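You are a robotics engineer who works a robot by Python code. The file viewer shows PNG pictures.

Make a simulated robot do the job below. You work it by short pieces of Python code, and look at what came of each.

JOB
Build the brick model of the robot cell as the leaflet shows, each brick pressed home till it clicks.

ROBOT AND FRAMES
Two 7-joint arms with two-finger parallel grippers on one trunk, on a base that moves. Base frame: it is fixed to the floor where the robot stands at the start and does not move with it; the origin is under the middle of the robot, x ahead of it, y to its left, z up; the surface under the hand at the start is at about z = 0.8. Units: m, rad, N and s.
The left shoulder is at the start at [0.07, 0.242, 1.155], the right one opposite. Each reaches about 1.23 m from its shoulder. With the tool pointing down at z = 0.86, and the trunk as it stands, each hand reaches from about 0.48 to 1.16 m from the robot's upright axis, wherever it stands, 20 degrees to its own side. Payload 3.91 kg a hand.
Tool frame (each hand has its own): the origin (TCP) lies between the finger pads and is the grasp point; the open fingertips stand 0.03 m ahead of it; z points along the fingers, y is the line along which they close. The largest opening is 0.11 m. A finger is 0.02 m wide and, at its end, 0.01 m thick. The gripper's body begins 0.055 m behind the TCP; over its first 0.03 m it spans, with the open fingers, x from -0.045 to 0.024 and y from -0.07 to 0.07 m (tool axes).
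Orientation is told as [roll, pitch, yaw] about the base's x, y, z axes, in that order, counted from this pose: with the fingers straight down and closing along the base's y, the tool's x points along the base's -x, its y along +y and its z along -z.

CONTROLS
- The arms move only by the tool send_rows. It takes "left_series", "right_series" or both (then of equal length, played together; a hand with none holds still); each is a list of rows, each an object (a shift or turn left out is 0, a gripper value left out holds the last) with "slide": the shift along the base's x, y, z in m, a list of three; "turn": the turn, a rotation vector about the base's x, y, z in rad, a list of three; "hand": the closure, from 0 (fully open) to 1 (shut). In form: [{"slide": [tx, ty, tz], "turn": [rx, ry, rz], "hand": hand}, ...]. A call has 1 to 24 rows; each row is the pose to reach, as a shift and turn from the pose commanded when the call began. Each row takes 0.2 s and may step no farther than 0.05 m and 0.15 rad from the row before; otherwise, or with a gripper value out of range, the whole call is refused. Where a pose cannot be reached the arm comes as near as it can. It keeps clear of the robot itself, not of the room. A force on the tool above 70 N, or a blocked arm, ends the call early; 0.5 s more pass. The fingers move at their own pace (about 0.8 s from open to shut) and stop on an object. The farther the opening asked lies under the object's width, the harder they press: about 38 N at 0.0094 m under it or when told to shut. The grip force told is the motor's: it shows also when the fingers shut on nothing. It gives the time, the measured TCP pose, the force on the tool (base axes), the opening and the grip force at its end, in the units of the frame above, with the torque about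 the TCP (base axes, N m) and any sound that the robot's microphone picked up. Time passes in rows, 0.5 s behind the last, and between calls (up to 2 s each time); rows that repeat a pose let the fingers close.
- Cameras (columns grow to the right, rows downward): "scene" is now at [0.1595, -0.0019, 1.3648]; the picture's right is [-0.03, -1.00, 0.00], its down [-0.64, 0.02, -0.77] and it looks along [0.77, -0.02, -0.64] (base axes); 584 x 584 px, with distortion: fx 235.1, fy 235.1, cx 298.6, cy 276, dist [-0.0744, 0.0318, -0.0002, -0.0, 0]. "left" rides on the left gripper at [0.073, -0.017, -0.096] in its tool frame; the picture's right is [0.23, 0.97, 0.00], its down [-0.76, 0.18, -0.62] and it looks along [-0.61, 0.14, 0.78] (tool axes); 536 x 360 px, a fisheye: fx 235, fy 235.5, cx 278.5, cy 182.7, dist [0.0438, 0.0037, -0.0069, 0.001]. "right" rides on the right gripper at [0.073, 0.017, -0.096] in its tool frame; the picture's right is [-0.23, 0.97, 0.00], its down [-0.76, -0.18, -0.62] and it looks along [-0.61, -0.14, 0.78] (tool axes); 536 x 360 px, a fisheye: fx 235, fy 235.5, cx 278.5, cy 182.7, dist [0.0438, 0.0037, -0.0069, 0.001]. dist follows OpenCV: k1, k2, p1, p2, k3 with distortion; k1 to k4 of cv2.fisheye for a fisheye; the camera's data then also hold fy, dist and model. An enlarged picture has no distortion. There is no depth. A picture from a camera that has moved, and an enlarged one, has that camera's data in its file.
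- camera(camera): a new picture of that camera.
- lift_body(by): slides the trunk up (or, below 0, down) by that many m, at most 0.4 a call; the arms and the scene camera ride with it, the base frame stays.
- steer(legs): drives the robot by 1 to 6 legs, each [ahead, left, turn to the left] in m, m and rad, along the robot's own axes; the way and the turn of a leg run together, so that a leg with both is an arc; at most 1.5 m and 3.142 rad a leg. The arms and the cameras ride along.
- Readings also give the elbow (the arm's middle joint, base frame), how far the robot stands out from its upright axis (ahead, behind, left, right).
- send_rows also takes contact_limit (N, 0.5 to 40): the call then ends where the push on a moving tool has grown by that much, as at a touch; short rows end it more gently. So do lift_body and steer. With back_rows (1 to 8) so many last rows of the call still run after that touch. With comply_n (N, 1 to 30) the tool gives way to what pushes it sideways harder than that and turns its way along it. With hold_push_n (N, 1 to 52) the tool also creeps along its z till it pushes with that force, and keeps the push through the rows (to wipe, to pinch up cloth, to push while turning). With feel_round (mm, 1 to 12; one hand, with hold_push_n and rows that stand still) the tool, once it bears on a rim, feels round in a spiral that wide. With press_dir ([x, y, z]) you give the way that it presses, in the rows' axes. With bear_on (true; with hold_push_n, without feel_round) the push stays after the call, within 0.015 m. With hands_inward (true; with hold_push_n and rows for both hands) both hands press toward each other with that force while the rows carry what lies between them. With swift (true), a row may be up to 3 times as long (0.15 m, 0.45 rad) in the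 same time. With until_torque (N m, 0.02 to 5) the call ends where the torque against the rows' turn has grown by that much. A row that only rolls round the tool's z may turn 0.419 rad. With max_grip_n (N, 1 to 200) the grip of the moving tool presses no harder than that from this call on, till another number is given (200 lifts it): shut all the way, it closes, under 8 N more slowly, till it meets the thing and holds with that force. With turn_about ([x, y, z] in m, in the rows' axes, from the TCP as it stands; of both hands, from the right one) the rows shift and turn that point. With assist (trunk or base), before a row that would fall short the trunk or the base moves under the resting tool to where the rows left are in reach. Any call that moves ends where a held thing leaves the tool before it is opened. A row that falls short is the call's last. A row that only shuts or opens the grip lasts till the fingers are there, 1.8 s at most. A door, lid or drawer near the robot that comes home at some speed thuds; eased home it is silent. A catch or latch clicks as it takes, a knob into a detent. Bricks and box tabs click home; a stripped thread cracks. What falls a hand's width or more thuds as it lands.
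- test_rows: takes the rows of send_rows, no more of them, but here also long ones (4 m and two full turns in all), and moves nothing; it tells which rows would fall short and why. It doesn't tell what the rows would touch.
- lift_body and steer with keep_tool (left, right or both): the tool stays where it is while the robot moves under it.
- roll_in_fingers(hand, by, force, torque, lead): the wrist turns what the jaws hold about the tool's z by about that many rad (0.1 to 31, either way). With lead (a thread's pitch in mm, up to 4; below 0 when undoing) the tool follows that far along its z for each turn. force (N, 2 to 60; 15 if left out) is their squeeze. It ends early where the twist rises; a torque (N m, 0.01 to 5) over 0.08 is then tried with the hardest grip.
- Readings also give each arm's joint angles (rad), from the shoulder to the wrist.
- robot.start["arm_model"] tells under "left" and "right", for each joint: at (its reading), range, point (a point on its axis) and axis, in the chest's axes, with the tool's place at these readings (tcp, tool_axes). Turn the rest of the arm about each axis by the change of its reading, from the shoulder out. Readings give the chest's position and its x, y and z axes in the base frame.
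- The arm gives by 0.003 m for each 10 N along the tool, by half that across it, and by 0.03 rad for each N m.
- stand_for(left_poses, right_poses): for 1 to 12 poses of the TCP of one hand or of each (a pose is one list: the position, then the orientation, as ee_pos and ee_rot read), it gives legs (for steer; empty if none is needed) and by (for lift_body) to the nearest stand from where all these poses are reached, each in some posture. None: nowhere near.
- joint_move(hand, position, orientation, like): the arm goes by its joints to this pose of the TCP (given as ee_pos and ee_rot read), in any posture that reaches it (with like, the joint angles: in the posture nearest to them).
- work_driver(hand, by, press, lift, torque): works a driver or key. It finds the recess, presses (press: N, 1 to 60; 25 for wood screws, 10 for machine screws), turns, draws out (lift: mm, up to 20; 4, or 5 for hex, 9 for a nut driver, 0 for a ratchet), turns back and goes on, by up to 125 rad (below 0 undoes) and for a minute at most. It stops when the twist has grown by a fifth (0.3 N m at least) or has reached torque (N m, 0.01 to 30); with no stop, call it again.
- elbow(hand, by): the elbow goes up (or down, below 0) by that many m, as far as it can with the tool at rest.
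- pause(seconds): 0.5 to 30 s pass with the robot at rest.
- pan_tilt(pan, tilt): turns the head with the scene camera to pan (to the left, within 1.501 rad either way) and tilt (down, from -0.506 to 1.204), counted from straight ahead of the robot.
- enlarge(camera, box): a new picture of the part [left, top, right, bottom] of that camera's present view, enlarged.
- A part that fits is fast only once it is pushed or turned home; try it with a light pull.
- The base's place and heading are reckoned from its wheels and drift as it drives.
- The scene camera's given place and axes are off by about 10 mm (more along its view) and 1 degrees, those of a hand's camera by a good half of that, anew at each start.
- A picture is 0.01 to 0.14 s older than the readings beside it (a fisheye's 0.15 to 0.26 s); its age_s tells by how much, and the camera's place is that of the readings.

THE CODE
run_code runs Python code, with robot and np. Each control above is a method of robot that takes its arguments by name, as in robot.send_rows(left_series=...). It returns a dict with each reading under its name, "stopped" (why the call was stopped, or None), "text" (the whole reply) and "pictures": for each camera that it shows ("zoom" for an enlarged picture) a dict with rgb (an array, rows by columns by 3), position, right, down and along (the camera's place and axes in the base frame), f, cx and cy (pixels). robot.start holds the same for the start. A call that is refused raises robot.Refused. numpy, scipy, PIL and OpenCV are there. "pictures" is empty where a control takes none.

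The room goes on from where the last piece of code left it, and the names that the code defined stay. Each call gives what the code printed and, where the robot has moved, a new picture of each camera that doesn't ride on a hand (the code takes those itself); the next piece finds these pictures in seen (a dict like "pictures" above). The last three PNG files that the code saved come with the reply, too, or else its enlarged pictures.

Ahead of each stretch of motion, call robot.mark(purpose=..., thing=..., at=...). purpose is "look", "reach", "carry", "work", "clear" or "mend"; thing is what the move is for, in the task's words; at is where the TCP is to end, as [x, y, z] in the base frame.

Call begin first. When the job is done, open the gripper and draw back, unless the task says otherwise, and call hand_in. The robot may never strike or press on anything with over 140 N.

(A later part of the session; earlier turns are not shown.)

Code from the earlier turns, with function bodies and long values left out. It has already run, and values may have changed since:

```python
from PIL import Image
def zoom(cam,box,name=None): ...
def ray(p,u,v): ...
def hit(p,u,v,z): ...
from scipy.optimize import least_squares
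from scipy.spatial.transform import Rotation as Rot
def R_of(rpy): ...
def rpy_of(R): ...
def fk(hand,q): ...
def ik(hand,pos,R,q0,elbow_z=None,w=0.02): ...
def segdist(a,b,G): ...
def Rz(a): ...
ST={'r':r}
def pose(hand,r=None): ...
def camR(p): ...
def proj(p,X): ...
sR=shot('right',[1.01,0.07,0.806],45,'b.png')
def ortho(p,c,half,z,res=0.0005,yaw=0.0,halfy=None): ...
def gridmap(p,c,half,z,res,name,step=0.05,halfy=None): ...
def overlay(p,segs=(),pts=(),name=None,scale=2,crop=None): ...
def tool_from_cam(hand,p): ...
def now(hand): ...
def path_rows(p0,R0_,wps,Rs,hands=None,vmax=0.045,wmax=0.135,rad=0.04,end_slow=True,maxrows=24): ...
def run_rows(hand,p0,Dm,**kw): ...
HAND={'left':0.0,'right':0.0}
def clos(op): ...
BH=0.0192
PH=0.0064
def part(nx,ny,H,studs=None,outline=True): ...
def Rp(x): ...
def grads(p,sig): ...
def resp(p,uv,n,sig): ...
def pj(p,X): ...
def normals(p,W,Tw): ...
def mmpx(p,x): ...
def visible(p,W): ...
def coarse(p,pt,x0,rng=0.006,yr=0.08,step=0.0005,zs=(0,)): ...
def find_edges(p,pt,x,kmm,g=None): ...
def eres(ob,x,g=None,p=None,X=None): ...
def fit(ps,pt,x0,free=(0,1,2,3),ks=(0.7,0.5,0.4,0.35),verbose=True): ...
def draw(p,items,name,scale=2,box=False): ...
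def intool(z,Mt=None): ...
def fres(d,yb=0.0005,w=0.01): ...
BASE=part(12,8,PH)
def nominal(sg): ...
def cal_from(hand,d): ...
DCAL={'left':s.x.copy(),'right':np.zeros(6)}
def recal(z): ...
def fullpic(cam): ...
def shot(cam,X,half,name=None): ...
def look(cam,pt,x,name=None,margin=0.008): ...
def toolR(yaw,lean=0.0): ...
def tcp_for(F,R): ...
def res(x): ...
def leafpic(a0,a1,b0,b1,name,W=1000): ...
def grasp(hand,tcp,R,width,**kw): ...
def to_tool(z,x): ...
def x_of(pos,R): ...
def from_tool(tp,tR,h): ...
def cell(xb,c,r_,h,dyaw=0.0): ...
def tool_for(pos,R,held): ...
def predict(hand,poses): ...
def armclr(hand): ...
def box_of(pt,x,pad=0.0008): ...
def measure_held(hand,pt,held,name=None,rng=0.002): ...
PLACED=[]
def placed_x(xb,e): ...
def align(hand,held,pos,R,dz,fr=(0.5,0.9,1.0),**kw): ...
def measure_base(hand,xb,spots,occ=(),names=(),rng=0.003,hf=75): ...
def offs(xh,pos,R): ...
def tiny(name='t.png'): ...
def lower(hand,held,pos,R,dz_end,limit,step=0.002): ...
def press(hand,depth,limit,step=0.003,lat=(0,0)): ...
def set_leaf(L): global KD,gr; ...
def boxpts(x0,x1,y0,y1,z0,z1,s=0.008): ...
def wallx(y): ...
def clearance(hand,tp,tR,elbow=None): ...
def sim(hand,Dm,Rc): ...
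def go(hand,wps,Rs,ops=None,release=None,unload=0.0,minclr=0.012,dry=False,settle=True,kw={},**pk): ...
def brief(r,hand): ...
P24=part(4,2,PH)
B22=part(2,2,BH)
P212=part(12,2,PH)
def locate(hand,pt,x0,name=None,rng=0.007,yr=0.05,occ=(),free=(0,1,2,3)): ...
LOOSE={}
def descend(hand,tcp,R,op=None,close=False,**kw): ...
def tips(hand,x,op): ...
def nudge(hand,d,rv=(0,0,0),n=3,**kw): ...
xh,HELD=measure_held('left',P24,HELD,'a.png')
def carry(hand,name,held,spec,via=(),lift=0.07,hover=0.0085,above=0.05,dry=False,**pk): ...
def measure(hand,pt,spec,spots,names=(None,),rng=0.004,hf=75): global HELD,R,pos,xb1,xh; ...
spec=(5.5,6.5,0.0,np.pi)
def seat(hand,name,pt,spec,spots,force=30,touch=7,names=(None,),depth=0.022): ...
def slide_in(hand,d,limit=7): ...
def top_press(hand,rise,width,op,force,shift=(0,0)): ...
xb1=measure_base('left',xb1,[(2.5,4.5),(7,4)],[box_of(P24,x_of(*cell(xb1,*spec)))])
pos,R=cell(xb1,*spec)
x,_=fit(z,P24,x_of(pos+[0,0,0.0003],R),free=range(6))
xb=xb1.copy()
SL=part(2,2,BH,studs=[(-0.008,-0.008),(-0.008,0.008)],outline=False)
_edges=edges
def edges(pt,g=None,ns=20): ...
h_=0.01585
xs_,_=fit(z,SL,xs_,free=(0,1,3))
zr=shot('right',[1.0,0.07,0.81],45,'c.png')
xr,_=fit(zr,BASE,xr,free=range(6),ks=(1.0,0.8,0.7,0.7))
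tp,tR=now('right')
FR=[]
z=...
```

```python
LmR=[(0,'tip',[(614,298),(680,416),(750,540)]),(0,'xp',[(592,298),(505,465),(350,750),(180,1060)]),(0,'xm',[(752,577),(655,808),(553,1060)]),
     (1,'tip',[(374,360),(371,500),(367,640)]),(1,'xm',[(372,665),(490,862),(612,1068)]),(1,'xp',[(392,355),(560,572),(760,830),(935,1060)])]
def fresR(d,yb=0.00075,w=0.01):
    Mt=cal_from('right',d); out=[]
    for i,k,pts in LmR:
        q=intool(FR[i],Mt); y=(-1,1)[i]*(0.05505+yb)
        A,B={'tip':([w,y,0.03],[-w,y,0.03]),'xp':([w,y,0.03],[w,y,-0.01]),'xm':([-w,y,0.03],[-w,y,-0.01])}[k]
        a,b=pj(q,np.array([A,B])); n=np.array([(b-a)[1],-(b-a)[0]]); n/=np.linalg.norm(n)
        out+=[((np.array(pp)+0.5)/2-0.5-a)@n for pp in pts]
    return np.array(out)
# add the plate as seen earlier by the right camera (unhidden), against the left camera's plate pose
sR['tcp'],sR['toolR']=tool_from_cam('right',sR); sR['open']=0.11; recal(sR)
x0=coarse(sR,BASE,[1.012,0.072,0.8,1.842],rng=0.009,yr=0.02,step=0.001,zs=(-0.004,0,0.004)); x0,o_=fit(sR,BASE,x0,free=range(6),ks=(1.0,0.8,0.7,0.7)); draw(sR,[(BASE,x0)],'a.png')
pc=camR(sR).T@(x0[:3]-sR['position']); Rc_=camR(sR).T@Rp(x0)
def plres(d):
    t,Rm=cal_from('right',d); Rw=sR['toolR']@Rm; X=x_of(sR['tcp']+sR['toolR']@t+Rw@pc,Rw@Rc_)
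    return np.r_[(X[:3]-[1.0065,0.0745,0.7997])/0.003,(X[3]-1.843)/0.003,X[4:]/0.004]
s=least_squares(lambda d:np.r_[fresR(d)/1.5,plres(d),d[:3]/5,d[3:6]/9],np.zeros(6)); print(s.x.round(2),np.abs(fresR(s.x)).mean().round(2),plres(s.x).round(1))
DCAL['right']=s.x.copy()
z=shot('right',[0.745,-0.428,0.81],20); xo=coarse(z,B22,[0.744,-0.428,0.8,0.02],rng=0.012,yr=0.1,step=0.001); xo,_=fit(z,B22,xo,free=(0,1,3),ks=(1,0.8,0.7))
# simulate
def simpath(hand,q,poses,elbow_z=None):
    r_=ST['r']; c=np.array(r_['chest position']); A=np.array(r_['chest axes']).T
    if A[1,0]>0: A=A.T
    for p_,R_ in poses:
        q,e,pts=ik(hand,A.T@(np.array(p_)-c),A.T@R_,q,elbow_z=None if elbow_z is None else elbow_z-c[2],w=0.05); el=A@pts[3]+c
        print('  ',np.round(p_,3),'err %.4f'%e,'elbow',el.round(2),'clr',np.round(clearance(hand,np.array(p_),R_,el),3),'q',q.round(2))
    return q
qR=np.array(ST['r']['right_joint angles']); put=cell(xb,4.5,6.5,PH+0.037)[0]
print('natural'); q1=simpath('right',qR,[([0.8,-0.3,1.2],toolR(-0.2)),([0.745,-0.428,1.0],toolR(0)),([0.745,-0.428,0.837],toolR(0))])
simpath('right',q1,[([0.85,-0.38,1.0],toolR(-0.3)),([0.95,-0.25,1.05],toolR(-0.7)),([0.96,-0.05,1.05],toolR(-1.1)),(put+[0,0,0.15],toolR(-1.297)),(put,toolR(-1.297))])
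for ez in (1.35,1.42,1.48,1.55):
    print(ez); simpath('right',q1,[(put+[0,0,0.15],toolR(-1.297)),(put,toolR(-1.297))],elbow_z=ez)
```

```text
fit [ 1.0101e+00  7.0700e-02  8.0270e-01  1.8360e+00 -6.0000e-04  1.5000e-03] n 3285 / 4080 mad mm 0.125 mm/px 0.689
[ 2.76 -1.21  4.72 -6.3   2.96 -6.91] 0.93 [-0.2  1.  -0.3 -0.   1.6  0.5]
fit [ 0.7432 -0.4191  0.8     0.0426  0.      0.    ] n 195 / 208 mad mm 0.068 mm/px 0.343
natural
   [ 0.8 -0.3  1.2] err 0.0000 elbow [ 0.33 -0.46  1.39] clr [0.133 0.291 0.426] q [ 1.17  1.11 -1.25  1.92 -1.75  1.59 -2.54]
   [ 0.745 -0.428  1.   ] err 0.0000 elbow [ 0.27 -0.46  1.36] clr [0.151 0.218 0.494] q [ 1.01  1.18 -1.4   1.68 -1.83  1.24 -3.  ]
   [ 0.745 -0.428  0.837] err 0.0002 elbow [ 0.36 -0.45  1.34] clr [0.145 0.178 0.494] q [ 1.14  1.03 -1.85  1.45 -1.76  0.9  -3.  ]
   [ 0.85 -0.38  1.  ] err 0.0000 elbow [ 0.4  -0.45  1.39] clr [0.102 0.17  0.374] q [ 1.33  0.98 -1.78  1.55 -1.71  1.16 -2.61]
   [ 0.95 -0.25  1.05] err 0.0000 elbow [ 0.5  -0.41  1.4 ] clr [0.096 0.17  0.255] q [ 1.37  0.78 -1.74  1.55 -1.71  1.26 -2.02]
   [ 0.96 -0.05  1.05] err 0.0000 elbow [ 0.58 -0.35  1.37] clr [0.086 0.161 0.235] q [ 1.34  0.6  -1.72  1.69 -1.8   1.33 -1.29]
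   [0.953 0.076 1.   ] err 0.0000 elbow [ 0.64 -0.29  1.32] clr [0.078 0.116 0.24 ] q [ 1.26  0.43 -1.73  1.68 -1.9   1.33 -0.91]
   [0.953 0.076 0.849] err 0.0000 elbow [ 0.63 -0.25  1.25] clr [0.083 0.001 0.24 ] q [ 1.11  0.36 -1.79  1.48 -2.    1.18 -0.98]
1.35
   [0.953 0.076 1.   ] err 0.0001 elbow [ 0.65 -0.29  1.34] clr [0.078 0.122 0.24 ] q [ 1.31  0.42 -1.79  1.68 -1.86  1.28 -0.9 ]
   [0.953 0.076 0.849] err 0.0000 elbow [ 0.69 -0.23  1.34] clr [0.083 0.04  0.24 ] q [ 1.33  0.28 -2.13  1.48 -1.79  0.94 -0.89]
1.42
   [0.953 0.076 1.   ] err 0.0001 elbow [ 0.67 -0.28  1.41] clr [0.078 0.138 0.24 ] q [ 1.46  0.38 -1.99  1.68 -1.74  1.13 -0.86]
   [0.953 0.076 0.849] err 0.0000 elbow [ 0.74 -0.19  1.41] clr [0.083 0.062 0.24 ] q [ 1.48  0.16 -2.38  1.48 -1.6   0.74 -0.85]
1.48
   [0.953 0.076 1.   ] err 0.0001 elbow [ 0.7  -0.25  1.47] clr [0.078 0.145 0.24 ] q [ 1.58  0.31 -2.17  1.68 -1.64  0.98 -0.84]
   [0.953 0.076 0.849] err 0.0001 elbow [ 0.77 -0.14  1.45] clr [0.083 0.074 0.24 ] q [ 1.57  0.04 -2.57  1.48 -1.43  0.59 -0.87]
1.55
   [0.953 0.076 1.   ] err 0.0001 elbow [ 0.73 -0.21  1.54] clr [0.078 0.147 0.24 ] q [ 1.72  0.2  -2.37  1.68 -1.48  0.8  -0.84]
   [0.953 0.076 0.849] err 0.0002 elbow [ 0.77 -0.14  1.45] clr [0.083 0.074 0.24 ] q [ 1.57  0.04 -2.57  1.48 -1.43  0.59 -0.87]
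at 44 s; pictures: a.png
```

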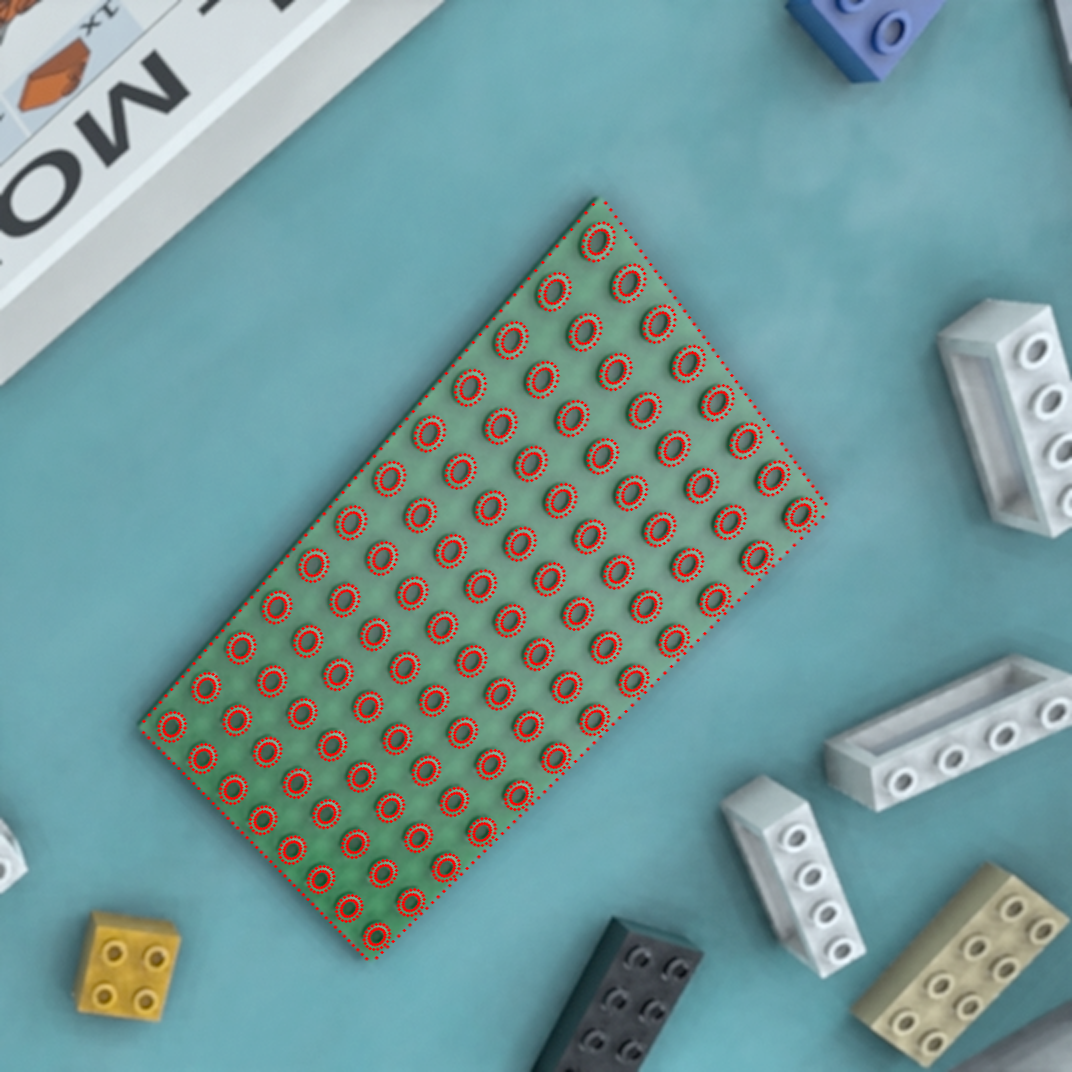

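```python
def plan(hand,wps,Rs,ops=None,release=None,minclr=0.012,settle=2,**pk):
    p0,Rc=now(hand); h0=HAND[hand] if release is None else clos(release)
    hands=[h0]+([clos(o) for o in ops] if ops is not None else [h0]*len(wps))
    Dm=path_rows(p0,Rc,wps,Rs,hands,**pk)
    if settle:
        last=Dm[-1].copy(); Dm=np.vstack([Dm[:-1],Dm[-2]+(last-Dm[-2])*0.88]+[last]*settle)
    out=sim(hand,Dm,Rc)
    if out[:,:2].min()<minclr or out[:,2].min()<0.005: print(out.round(3)); raise RuntimeError('too near')
    sub=Dm if len(Dm)<=24 else Dm[np.linspace(0,len(Dm)-1,24).round().astype(int)]
    t=robot.test_rows(**{hand+'_series':[{'slide':(q[:3]-p0).tolist(),'turn':q[3:6].tolist()} for q in sub]})
    if 'every row is in reach' not in t['text']: raise RuntimeError(t['text'])
    if release is not None: Dm=np.vstack([np.r_[p0,0,0,0,h0],Dm])
    return dict(hand=hand,p0=p0,D=Dm,end=np.array(wps[-1]))
def play(*pls,**kw):
    n=max(len(p_['D']) for p_ in pls)
    for p_ in pls: p_['D']=np.vstack([p_['D']]+[p_['D'][-1]]*(n-len(p_['D']))); p_['bp']=p_['p0'].copy(); p_['bR']=np.eye(3)
    for i in range(0,n,24):
        a={}
        for p_ in pls:
            a[p_['hand']+'_series']=[{'slide':(q[:3]-p_['bp']).round(5).tolist(),'turn':Rot.from_matrix(Rot.from_rotvec(q[3:6]).as_matrix()@p_['bR'].T).as_rotvec().round(5).tolist(),'hand':float(np.clip(q[6],0,1))} for q in p_['D'][i:i+24]]
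            q=p_['D'][min(n,i+24)-1]; p_['bp']=q[:3].copy(); p_['bR']=Rot.from_rotvec(q[3:6]).as_matrix(); HAND[p_['hand']]=float(q[6])
        r=robot.send_rows(**a,**kw)
        for p_ in pls: brief(r,p_['hand'])
        if r['stopped']: raise RuntimeError(r['stopped'])
    for p_ in pls:
        tp,tR=now(p_['hand']); print('  actual clearance',np.round(clearance(p_['hand'],tp,tR,r[p_['hand']+'_elbow']),3),'miss mm',((tp-p_['end'])*1000).round(1))
    return r
xs_[:2]+=[0.001,-0.003]
p0,Rc=now('left'); Rs_=toolR(xs_[3]); ts=tcp_for([xs_[0]-0.003,xs_[1],0.8+0.036],Rs_)
pl=plan('left',[p0+[0,0,0.06],ts+[0,0,0.045],ts],[Rc,Rs_,Rs_],ops=[0.02,0.044,0.044],rad=0.05)
p1,Rc1=now('right'); Ro=toolR(xo[3]-np.pi/2); to=tcp_for([xo[0],xo[1],0.8+0.045],Ro)
pr=plan('right',[[0.76,-0.40,1.22],to],[toolR(-1.1),Ro],ops=[0.07,0.052],rad=0.12,vmax=0.048)
robot.mark(purpose='reach',thing='orange slope (left hand) and orange 2x2 brick (right hand)',at=[round(ts[0],4),round(ts[1],4),0.8375])
r=play(pl,pr)
xs_=locate('left',SL,xs_,'a.png',yr=0.08); xo=locate('right',B22,xo,'b.png',rng=0.012,yr=0.08)
```

```text
plan: 17 rows, hand-leaflet 0.093, forearm-leaflet 0.088, wall 0.215, ik err 0.0000, elbow end [0.8  0.79 1.18] q [ 0.6   0.85 -1.13  1.78  0.91 -1.37  1.39]
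  plan: 20 rows, hand-leaflet 0.104, forearm-leaflet 0.175, wall 0.374, ik err 0.0000, elbow end [ 0.29 -0.43  1.29] q [ 0.8   1.07 -1.31  1.53 -1.93  1.14 -1.5 ]
t 49.2 pos [0.9864, 0.3383, 0.8655] rot [0.002, 0.002, 0.142] F [-0.7, 0.1, 0.5] T [-0.01, -0.01, -0.01] open 0.0437 0.1 elbow [0.7974, 0.7954, 1.1763] stop 
t 49.2 pos [0.7424, -0.4149, 0.8784] rot [-0.001, 0.003, -1.526] F [-0.4, 0.5, -0.3] T [0.0, 0.0, -0.02] open 0.052 0.1 elbow [0.2983, -0.4424, 1.3186] stop 
  actual clearance [0.154 0.185 0.216] miss mm [-0.2 -0.2  0.1]
  actual clearance [0.103 0.175 0.482] miss mm [-1.4  1.2  1.4]
fit [0.9895 0.3419 0.8    0.1431 0.     0.    ] n 109 / 109 mad mm 0.026 mm/px 0.143
fit [ 0.7416 -0.4267  0.7994  0.0395  0.      0.    ] n 203 / 208 mad mm 0.038 mm/px 0.174
at 49 s; pictures: scene, a.png, b.png
```

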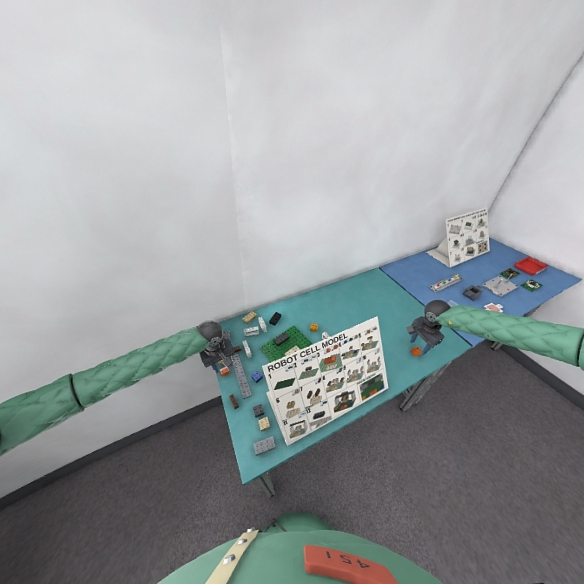

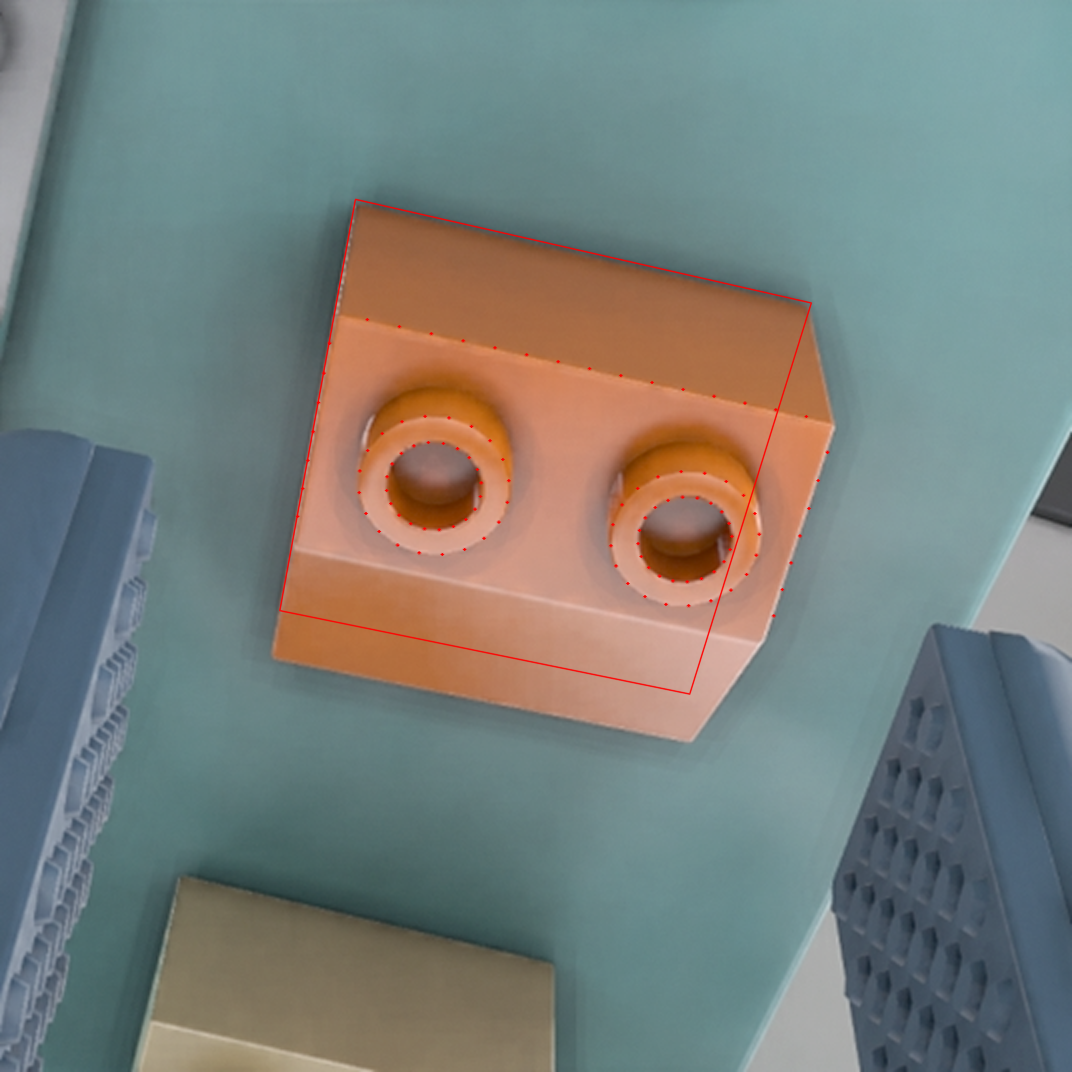

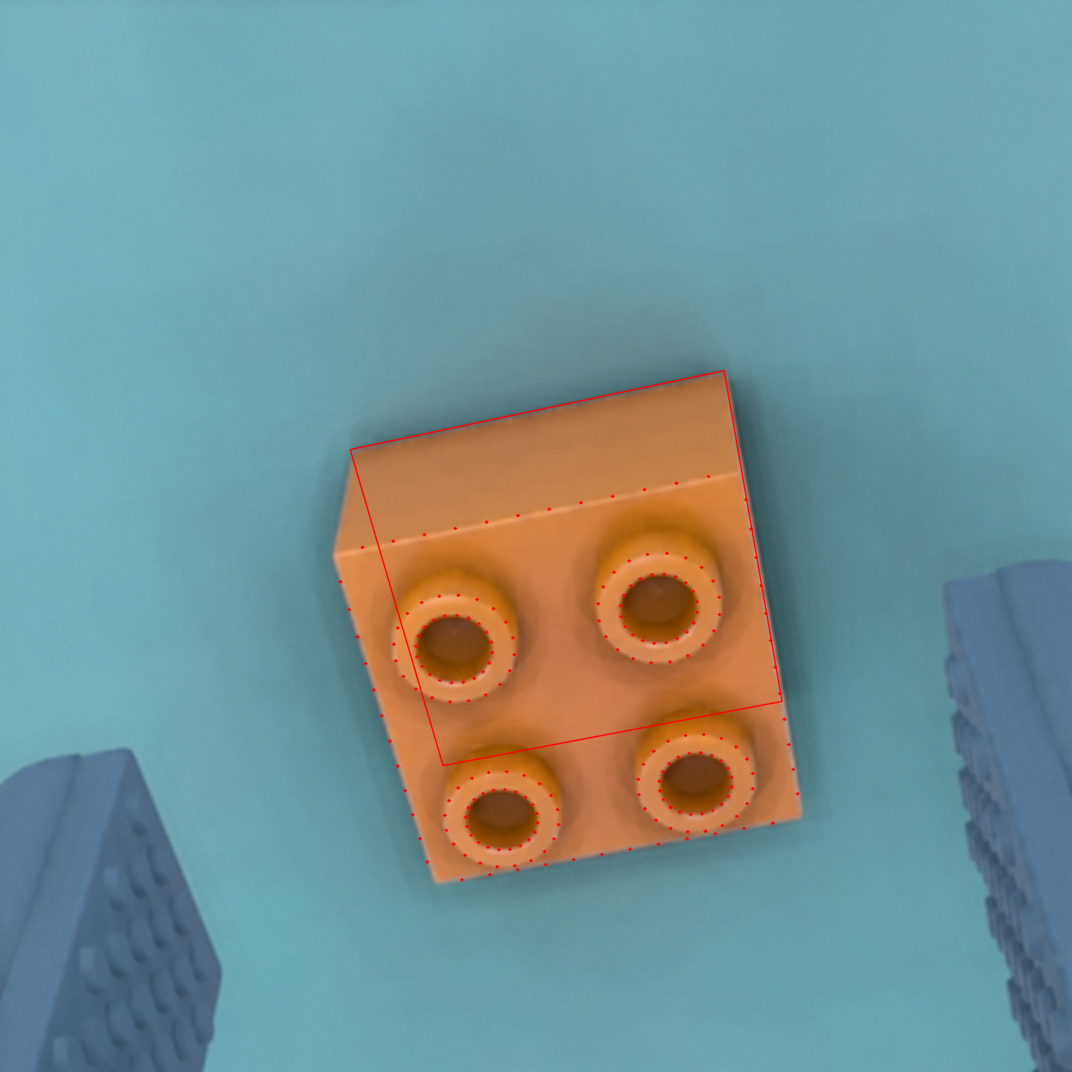

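```python
SL['segs'].append(([0,-h_,BH],[0,h_,BH]))
LOOSE['tanB']=(B22,locate('left',B22,[1.045,0.345,0.8,0.05],None,rng=0.008,yr=0.1))
z=shot('left',[0.98,0.29,0.81],110); x=coarse(z,P212,[0.945,0.288,0.8,0.045],rng=0.007,yr=0.03,step=0.0008); x,_=fit(z,P212,x); draw(z,[(P212,x)],'a.png',box=True); LOOSE['roof']=(P212,x)
def grasp_rows(hand,tcp,R):
    p0,Rc=now(hand); d=np.array(tcp)-p0; rv=Rot.from_matrix(R@Rc.T).as_rotvec(); rows=[]
    for f_ in [0.25,0.6,0.88,1.0]:
        g_=min(1,f_*1.9); rows.append({'slide':[d[0]*g_,d[1]*g_,d[2]*f_],'turn':(rv*g_).tolist()})
    rows.append(dict(rows[-1])); rows.append(dict(rows[-1],hand=1.0)); HAND[hand]=1.0
    return rows
def hold(hand,pt,x,name=None,rng=0.003):
    tp,tR=now(hand); h=to_tool({'tcp':tp,'toolR':tR},x)
    z=look(hand,pt,x); x=coarse(z,pt,x,rng=rng,yr=0.03,zs=(-0.0015,0,0.0015)); x,_=fit(z,pt,x,free=range(6))
    if name: draw(z,[(pt,x)],name,box=True)
    h=to_tool(z,x); print('  in hand mm',(h[0]*1000).round(2),'up in tool',h[1][:,2].round(4),'x in tool',h[1][:,0].round(4)); return h
Rs_=toolR(xs_[3]); ts=tcp_for(xs_[:3]+Rz(xs_[3])@[-0.003,0,0.0072],Rs_)
Ro=toolR(xo[3]-np.pi/2); to=tcp_for(xo[:3]+[0,0,0.007],Ro)
r=robot.send_rows(left_series=grasp_rows('left',ts,Rs_),right_series=grasp_rows('right',to,Ro)); brief(r,'left'); brief(r,'right')
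HELD=hold('left',SL,xs_,'b.png'); HELD_R=hold('right',B22,xo,'c.png')
```

```text
fit [1.0472 0.3451 0.8006 0.0829 0.     0.    ] n 195 / 208 mad mm 0.027 mm/px 0.146
fit [0.9497 0.2869 0.8002 0.0399 0.     0.    ] n 673 / 739 mad mm 0.063 mm/px 0.360
t 51.3 pos [0.9852, 0.3394, 0.8363] rot [0.0, -0.005, 0.147] F [-0.6, -0.4, 0.2] T [0.04, -0.02, 0.02] open 0.0305 38.1 elbow [0.7967, 0.7864, 1.1674] stop 
t 51.3 pos [0.7418, -0.4227, 0.838] rot [-0.001, -0.004, -1.534] F [0.1, 0.0, 0.7] T [-0.02, -0.06, -0.03] open 0.0305 38.0 elbow [0.3126, -0.4349, 1.302] stop 
fit [ 0.9905  0.34    0.7982  0.158   0.0051 -0.0052] n 99 / 110 mad mm 0.020 mm/px 0.131
  in hand mm [-4.26  0.16 37.99] up in tool [ 0.0037 -0.0043 -1.    ] x in tool [-1.      0.0092 -0.0037]
fit [ 0.743  -0.427   0.7982  0.0428 -0.0073 -0.0071] n 182 / 186 mad mm 0.028 mm/px 0.129
  in hand mm [-1.45 -0.2  38.38] up in tool [ 0.0021 -0.0062 -1.    ] x in tool [ 0.0057  1.     -0.0062]
at 51 s; pictures: scene, a.png, b.png, c.png
```

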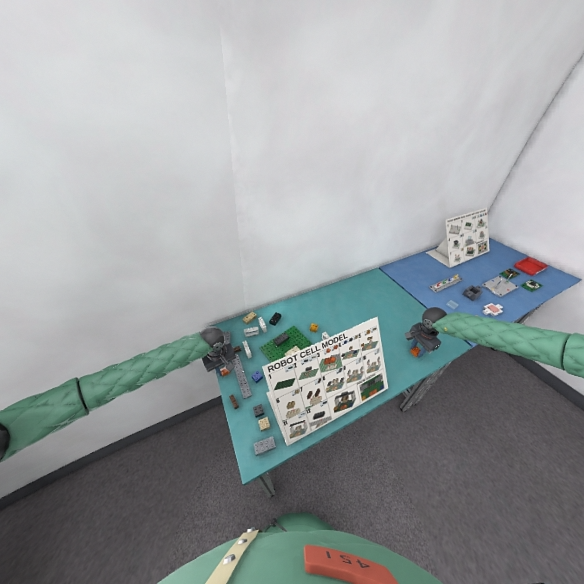

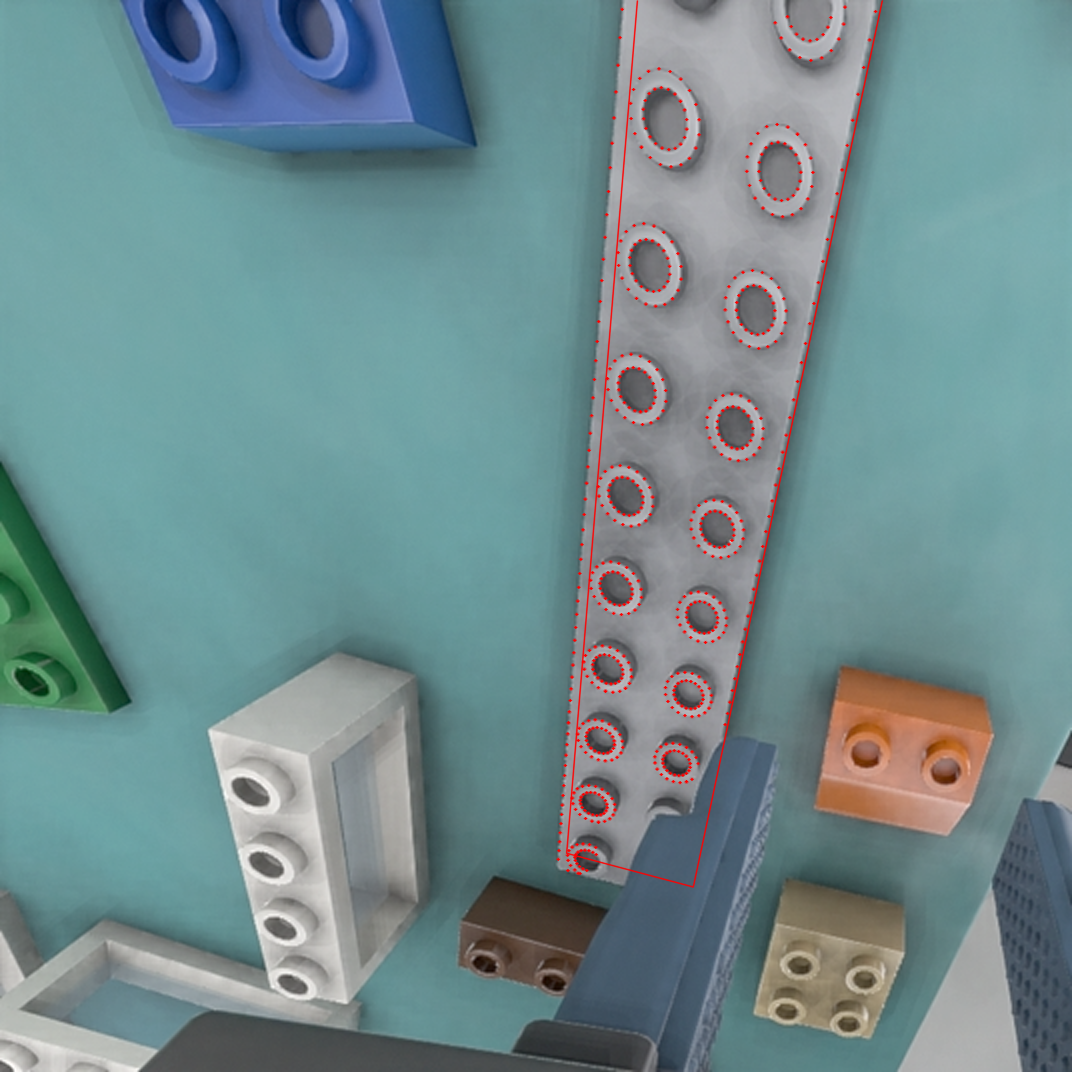

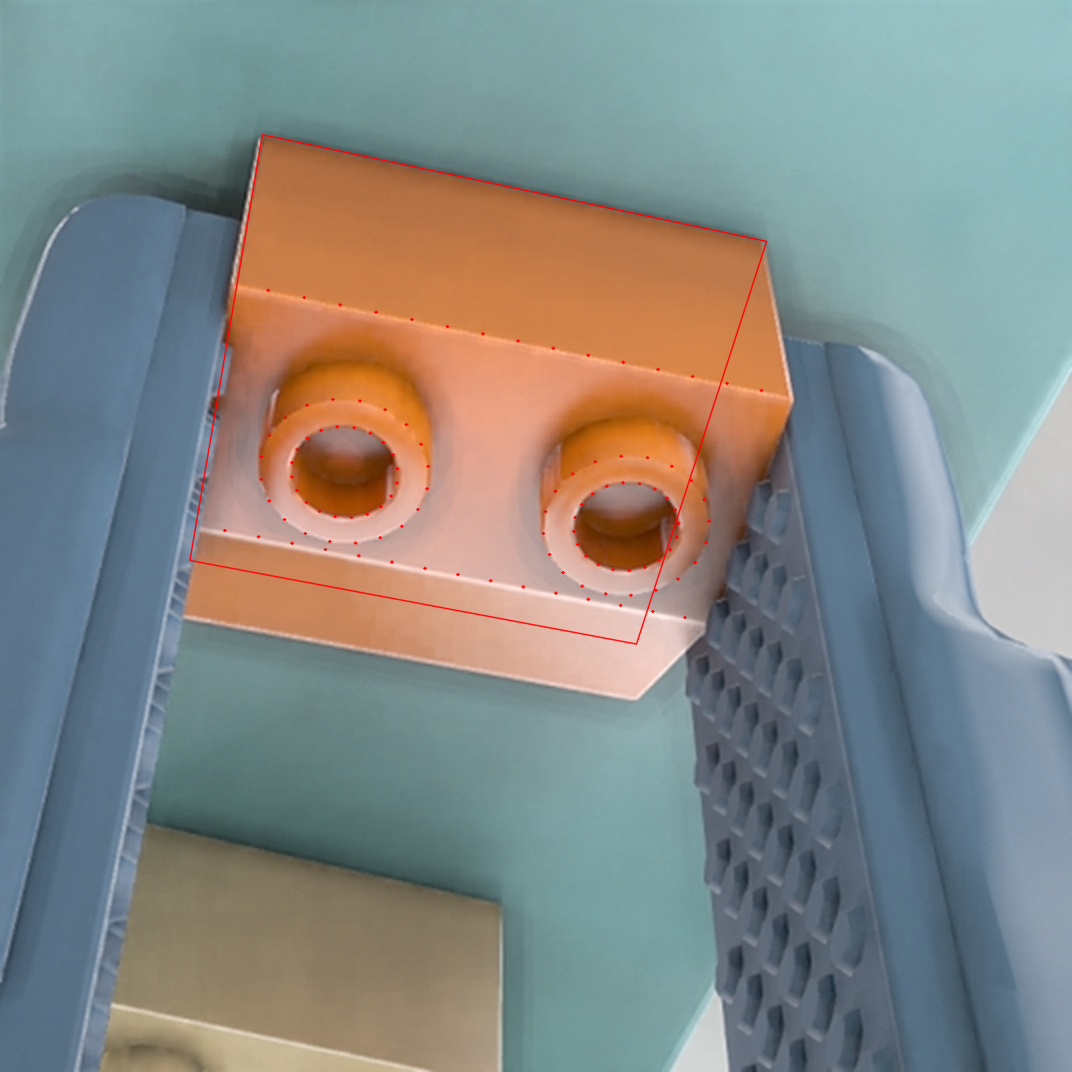

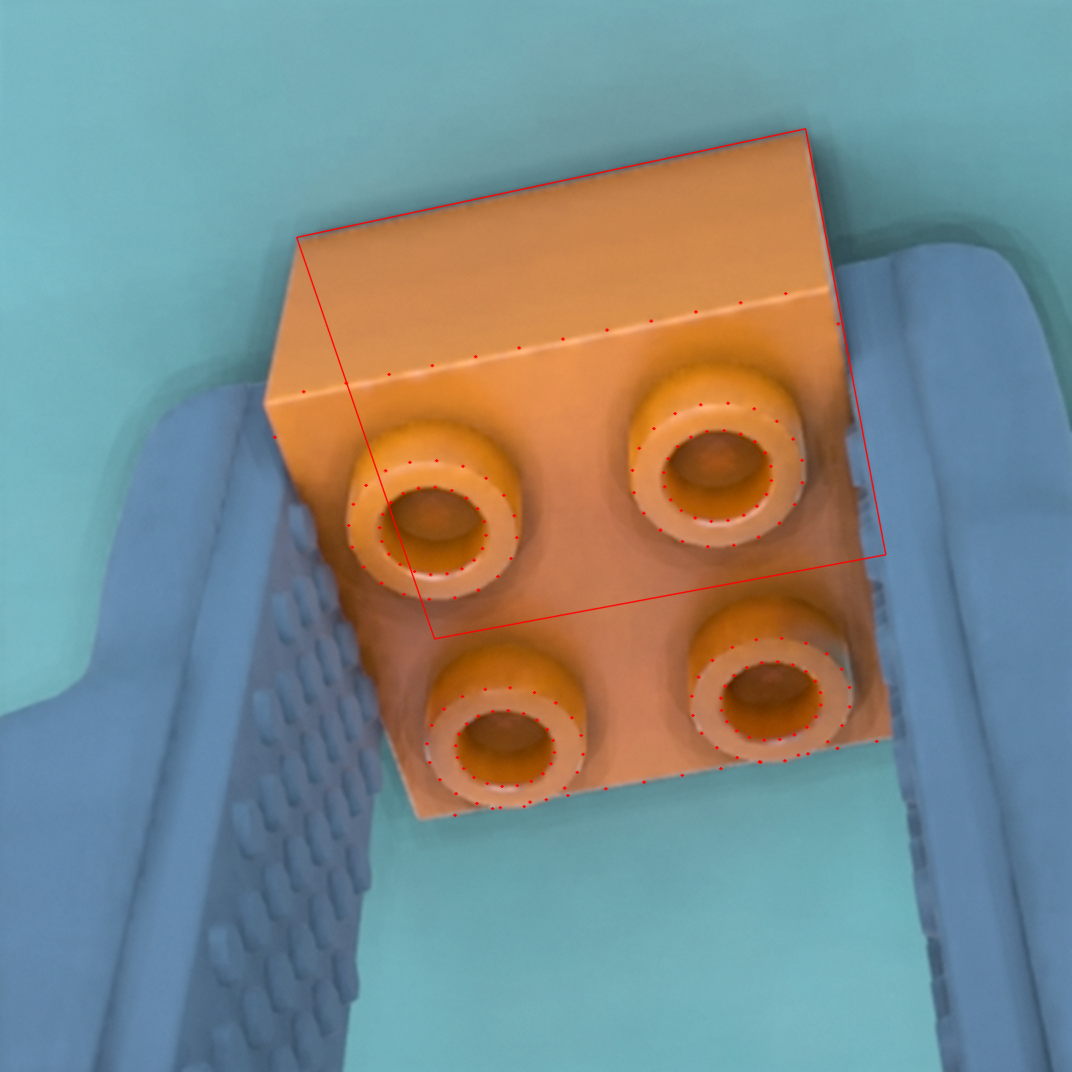

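```python
def plan_carry(hand,held,spec,via=(),lift=0.07,hover=0.007,above=0.05,turn=None,**pk):
    c,r_,h,dy=spec; pos,R=cell(xb,c,r_,h+hover,dy); tp,tR=tool_for(pos,R,held); p0,Rc=now(hand)
    lift=np.array(lift,float) if np.ndim(lift) else np.array([0,0,lift])
    wps=[p0+lift]+[np.array(v,float) for v in via]+[tp+[0,0,above],tp]
    L=np.r_[0,np.cumsum([np.linalg.norm(b-a) for a,b in zip(wps[:-2],wps[1:-1])])]; rv=Rot.from_matrix(tR@Rc.T).as_rotvec()
    if turn is not None and turn*rv[2]<0: rv=rv*(1-2*np.pi/np.linalg.norm(rv))
    pl=plan(hand,wps,[rv*l/L[-1] for l in L]+[rv],settle=3,**pk); pl['at']=(tp-[0,0,hover]).round(4).tolist(); return pl
def lower(hand,held,pos,R,dz_end,limit,step=0.002,rot_min=0.008):
    p0,Rc=now(hand); tp,tR=tool_for(pos,R,held); rv=Rot.from_matrix(tR@Rc.T).as_rotvec()
    rv=np.where(np.abs(rv)>rot_min,rv*0.7,0); tR=Rot.from_rotvec(rv).as_matrix()@Rc; d=pos-tR@held[0]-p0
    zend=d[2]+dz_end; z1=min(0,d[2]+0.0058); n=max(1,int(np.ceil(abs(zend-z1)/step)))
    rows=[{'slide':[d[0],d[1],z1],'turn':rv.tolist()}]+[{'slide':[d[0],d[1],z1+(zend-z1)*(i+1)/n],'turn':rv.tolist()} for i in range(n)]
    r=robot.send_rows(**{hand+'_series':rows},contact_limit=limit); brief(r,hand); return r
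def seat(hand,name,pt,spec,spots,force=28,touch=6,names=('a.png',),depth=0.022,rot_min=0.008,hf=75):
    robot.mark(purpose='work',thing='press the %s home'%name,at=tool_for(pos,R,HELD)[0].round(4).tolist())
    r=lower(hand,HELD,pos,R,-0.004,touch,rot_min=rot_min); clicked='click' in r['text']
    for k in range(3):
        measure(hand,pt,spec,spots,hf=hf); d=(pos-xh[:3])*1000
        if np.hypot(d[0],d[1])<0.55 and d[2]>-3.75: break
        if k==2 or np.hypot(d[0],d[1])>2.5 or d[2]<-5: print('NOT CAUGHT'); return False
        print('  on top of the studs: slide in'); r=slide_in(hand,(d[:2]/1000).tolist(),touch); clicked|='click' in r['text']
    r=press(hand,depth,force); clicked|='click' in r['text']
    measure(hand,pt,spec,spots,names=names,hf=hf); print('clicked',clicked); return clicked
spec=(6.5,6.5,PH,np.pi)
pl=plan_carry('left',HELD,spec,lift=0.07,above=0.045,rad=0.05)
p1,Rc1=now('right'); Rr=tool_for(*cell(xb,4.5,6.5,PH,np.pi/2*3),HELD_R)[1]; print(rpy_of(Rr))
pr=plan('right',[p1+[0,0,0.08],[0.93,-0.33,1.04]],[Rc1,Rr],rad=0.08)
robot.mark(purpose='carry',thing='orange slope (left hand) and orange 2x2 brick (right hand)',at=pl['at'])
```

```text
plan: 18 rows, hand-leaflet 0.096, forearm-leaflet 0.086, wall 0.214, ik err 0.0000, elbow end [0.88 0.53 1.17] q [ 0.89  0.39 -1.43  1.45  0.96 -1.38  0.16]
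[-0.00618731  0.00213313 -1.30286245]
  plan: 12 rows, hand-leaflet 0.069, forearm-leaflet 0.155, wall 0.281, ik err 0.0000, elbow end [ 0.45 -0.42  1.34] q [ 1.18  0.85 -1.45  1.47 -1.81  1.37 -1.59]
at 51 s; pictures: scene
```

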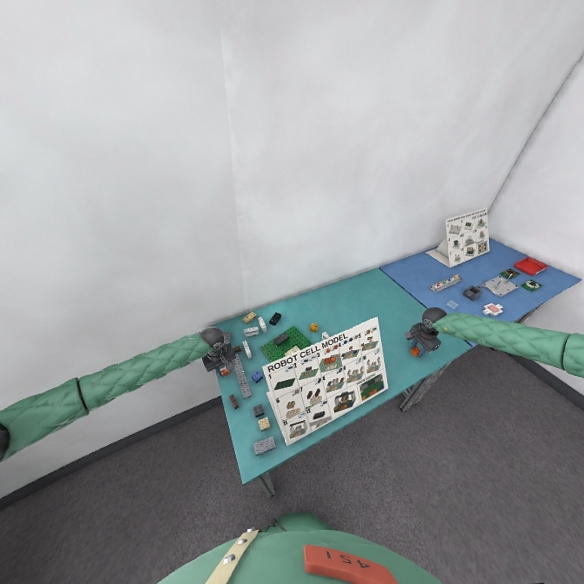

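```python
r=play(pl,pr)
spots=[(2.5,4.5),(7,4)]
measure('left',SL,spec,spots)
ok=seat('left','orange slope',SL,spec,spots)
```

```text
t 55.0 pos [0.9599, 0.0496, 0.8575] rot [-0.002, 0.004, -1.308] F [0.4, 0.4, -0.4] T [0.01, -0.03, -0.02] open 0.0305 38.2 elbow [0.8814, 0.5372, 1.1634] stop 
t 55.0 pos [0.929, -0.329, 1.0399] rot [-0.003, 0.007, -1.305] F [0.2, 0.5, 0.5] T [-0.02, -0.02, 0.04] open 0.0305 38.3 elbow [0.4379, -0.4185, 1.3455] stop 
  actual clearance [0.096 0.086 0.234] miss mm [-0.6  0.7  0.3]
  actual clearance [0.116 0.182 0.281] miss mm [ 0.8 -1.9 -1.5]
fit [ 0.9606  0.0462  0.8201 -1.3065 -0.005   0.0135] n 105 / 110 mad mm 0.023 mm/px 0.125
  slip mm [ 0.07 -0.44 -0.28] rot [ 0.0158 -0.0039  0.0097]
fit [ 1.0030e+00  7.3200e-02  7.9910e-01  1.8459e+00 -1.2000e-03  1.0000e-03] n 2127 / 2338 mad mm 0.050 mm/px 0.299
offset mm [ 0.57 -1.36 -8.08] rot [ 0.0039 -0.0124  0.0108]
t 56.5 pos [0.9602, 0.0481, 0.8545] rot [0.001, -0.001, -1.298] F [-0.1, 0.0, 1.2] T [-0.05, 0.02, -0.01] open 0.0305 37.8 elbow [0.8768, 0.5384, 1.1639] stop stopped in row 5 (left hand): the force on the tool changed by as much as w
fit [ 9.5990e-01  4.5900e-02  8.1640e-01 -1.2926e+00 -6.2000e-03 -8.0000e-04] n 100 / 110 mad mm 0.022 mm/px 0.128
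  slip mm [-0.13  0.24  0.25] rot [-0.0084  0.0004 -0.0054]
fit [ 1.0021e+00  7.3800e-02  7.9950e-01  1.8445e+00 -1.3000e-03  1.4000e-03] n 2095 / 2287 mad mm 0.046 mm/px 0.295
offset mm [ 0.25 -0.49 -3.98] rot [ 0.0049  0.0022 -0.0045]
  on top of the studs: slide in
t 57.9 pos [0.9617, 0.0481, 0.852] rot [0.003, 0.001, -1.298] F [0.2, 0.7, -1.0] T [-0.03, 0.01, 0.01] open 0.0305 38.0 elbow [0.8768, 0.5384, 1.1639] stop stopped in row 5 (left hand): the force on the tool changed by as much as w
fit [ 0.962   0.0452  0.8139 -1.2957 -0.0067  0.0035] n 103 / 110 mad mm 0.020 mm/px 0.125
  slip mm [ 0.09 -0.15 -0.16] rot [ 0.0053 -0.0005  0.0038]
fit [ 1.0038e+00  7.4100e-02  7.9820e-01  1.8470e+00 -1.2000e-03  1.2000e-03] n 2062 / 2254 mad mm 0.045 mm/px 0.291
offset mm [ 0.01  0.46 -2.78] rot [ 0.0055 -0.0024  0.0011]
t 59.8 pos [0.9622, 0.0476, 0.8496] rot [0.001, -0.001, -1.298] F [1.0, -0.7, 3.6] T [-0.06, 0.08, 0.01] open 0.0305 37.8 elbow [0.8766, 0.5374, 1.1603] stop stopped in row 7 (left hand): the force on the tool changed by as much as w
  >> ['heard: click']
fit [ 0.9639  0.0424  0.8113 -1.2924 -0.008  -0.0014] n 98 / 110 mad mm 0.018 mm/px 0.128
  slip mm [-0.11  0.15  0.16] rot [-0.0048 -0.0005 -0.0034]
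fit [1.0055e+00 7.1500e-02 7.9870e-01 1.8482e+00 3.0000e-04 1.3000e-03] n 2072 / 2245 mad mm 0.047 mm/px 0.290
offset mm [-0.16  0.5   0.24] rot [ 0.0083  0.0027 -0.0009]
clicked True
at 60 s; pictures: scene, a.png
```

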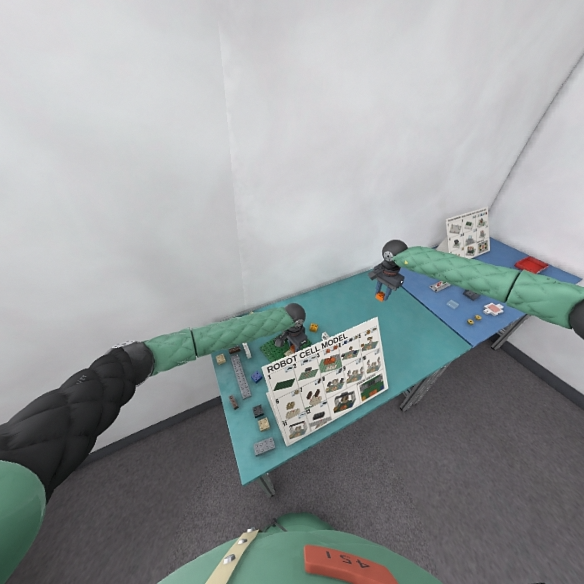

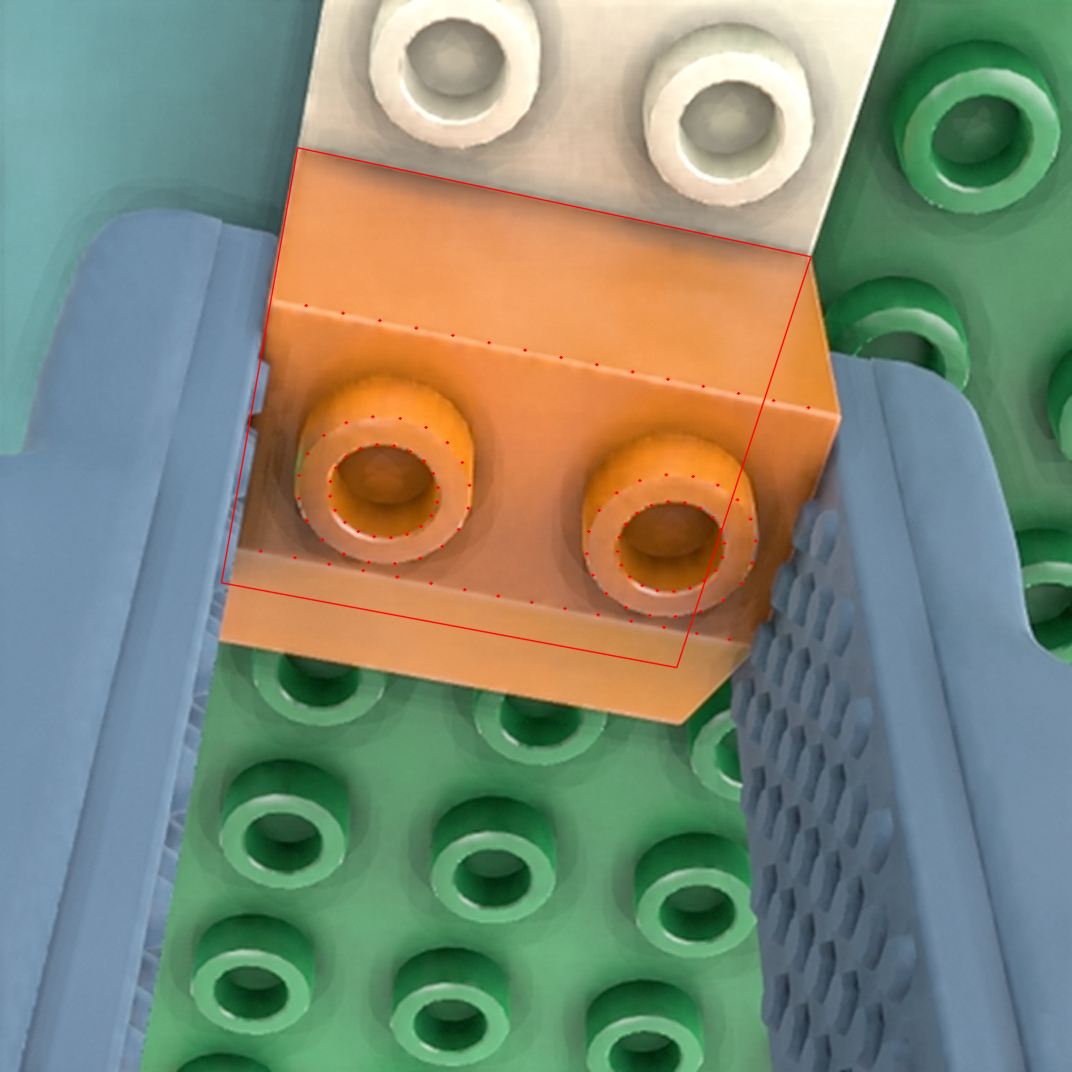

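```python
PLACED.append(('slope',SL,6.5,6.5,PH,np.pi))
qR=np.array(ST['r']['right_joint angles']); p1,Rc1=now('right')
specR=(4.5,6.5,PH,np.pi/2*3); put,Rr=tool_for(*cell(xb,*specR),HELD_R)
for ez in (1.44,1.48,1.52):
    print(ez); q1=simpath('right',qR,[(p1,Rc1)],elbow_z=ez)
    simpath('right',q1,[(p1+(put+[0.01,0,0.12]-p1)*t,Rr) for t in (0.33,0.66,1)]+[(put+[0,0,0.05],Rr),(put,Rr)])
```

```text
1.44
   [ 0.932 -0.332  1.037] err 0.0000 elbow [ 0.48 -0.43  1.43] clr [0.116 0.189 0.28 ] q [ 1.46  0.83 -1.89  1.48 -1.61  1.16 -1.55]
   [ 0.942 -0.197  1.015] err 0.0000 elbow [ 0.53 -0.4   1.41] clr [0.054 0.134 0.263] q [ 1.44  0.72 -1.91  1.6  -1.69  1.16 -1.3 ]
   [ 0.952 -0.062  0.993] err 0.0000 elbow [ 0.6  -0.35  1.39] clr [0.071 0.123 0.247] q [ 1.4   0.57 -1.91  1.65 -1.76  1.16 -1.08]
   [0.963 0.078 0.971] err 0.0000 elbow [ 0.67 -0.27  1.36] clr [0.088 0.114 0.229] q [ 1.35  0.38 -1.9   1.63 -1.81  1.18 -0.89]
   [0.953 0.078 0.901] err 0.0000 elbow [ 0.67 -0.26  1.32] clr [0.094 0.058 0.239] q [ 1.28  0.36 -1.94  1.56 -1.87  1.12 -0.9 ]
   [0.953 0.078 0.851] err 0.0000 elbow [ 0.66 -0.25  1.29] clr [0.083 0.023 0.239] q [ 1.22  0.33 -1.96  1.48 -1.89  1.07 -0.92]
1.48
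   [ 0.932 -0.332  1.037] err 0.0000 elbow [ 0.5  -0.42  1.46] clr [0.116 0.19  0.28 ] q [ 1.57  0.8  -2.07  1.48 -1.52  1.08 -1.55]
   [ 0.942 -0.197  1.015] err 0.0000 elbow [ 0.55 -0.39  1.46] clr [0.054 0.139 0.263] q [ 1.55  0.68 -2.08  1.6  -1.61  1.05 -1.29]
   [ 0.952 -0.062  0.993] err 0.0000 elbow [ 0.62 -0.34  1.44] clr [0.071 0.131 0.247] q [ 1.51  0.53 -2.07  1.65 -1.67  1.05 -1.06]
   [0.963 0.078 0.971] err 0.0000 elbow [ 0.69 -0.26  1.41] clr [0.088 0.126 0.229] q [ 1.46  0.33 -2.06  1.63 -1.72  1.07 -0.87]
   [0.953 0.078 0.901] err 0.0000 elbow [ 0.69 -0.25  1.37] clr [0.094 0.072 0.239] q [ 1.38  0.31 -2.09  1.56 -1.78  1.01 -0.86]
   [0.953 0.078 0.851] err 0.0000 elbow [ 0.69 -0.23  1.33] clr [0.083 0.039 0.239] q [ 1.32  0.28 -2.11  1.48 -1.8   0.97 -0.88]
1.52
   [ 0.932 -0.332  1.037] err 0.0000 elbow [ 0.52 -0.41  1.5 ] clr [0.116 0.19  0.28 ] q [ 1.67  0.75 -2.25  1.48 -1.41  0.98 -1.57]
   [ 0.942 -0.197  1.015] err 0.0000 elbow [ 0.58 -0.38  1.5 ] clr [0.054 0.142 0.263] q [ 1.66  0.63 -2.26  1.6  -1.51  0.94 -1.29]
   [ 0.952 -0.062  0.993] err 0.0000 elbow [ 0.65 -0.32  1.48] clr [0.071 0.136 0.247] q [ 1.62  0.46 -2.24  1.65 -1.57  0.93 -1.05]
   [0.963 0.078 0.971] err 0.0000 elbow [ 0.71 -0.24  1.46] clr [0.088 0.134 0.229] q [ 1.57  0.27 -2.21  1.63 -1.61  0.94 -0.85]
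   [0.953 0.078 0.901] err 0.0000 elbow [ 0.72 -0.22  1.41] clr [0.094 0.084 0.239] q [ 1.48  0.24 -2.25  1.56 -1.67  0.88 -0.84]
   [0.953 0.078 0.851] err 0.0000 elbow [ 0.72 -0.21  1.38] clr [0.083 0.054 0.239] q [ 1.41  0.22 -2.26  1.48 -1.69  0.85 -0.86]
at 60 s; pictures: none, as the robot has not moved
```

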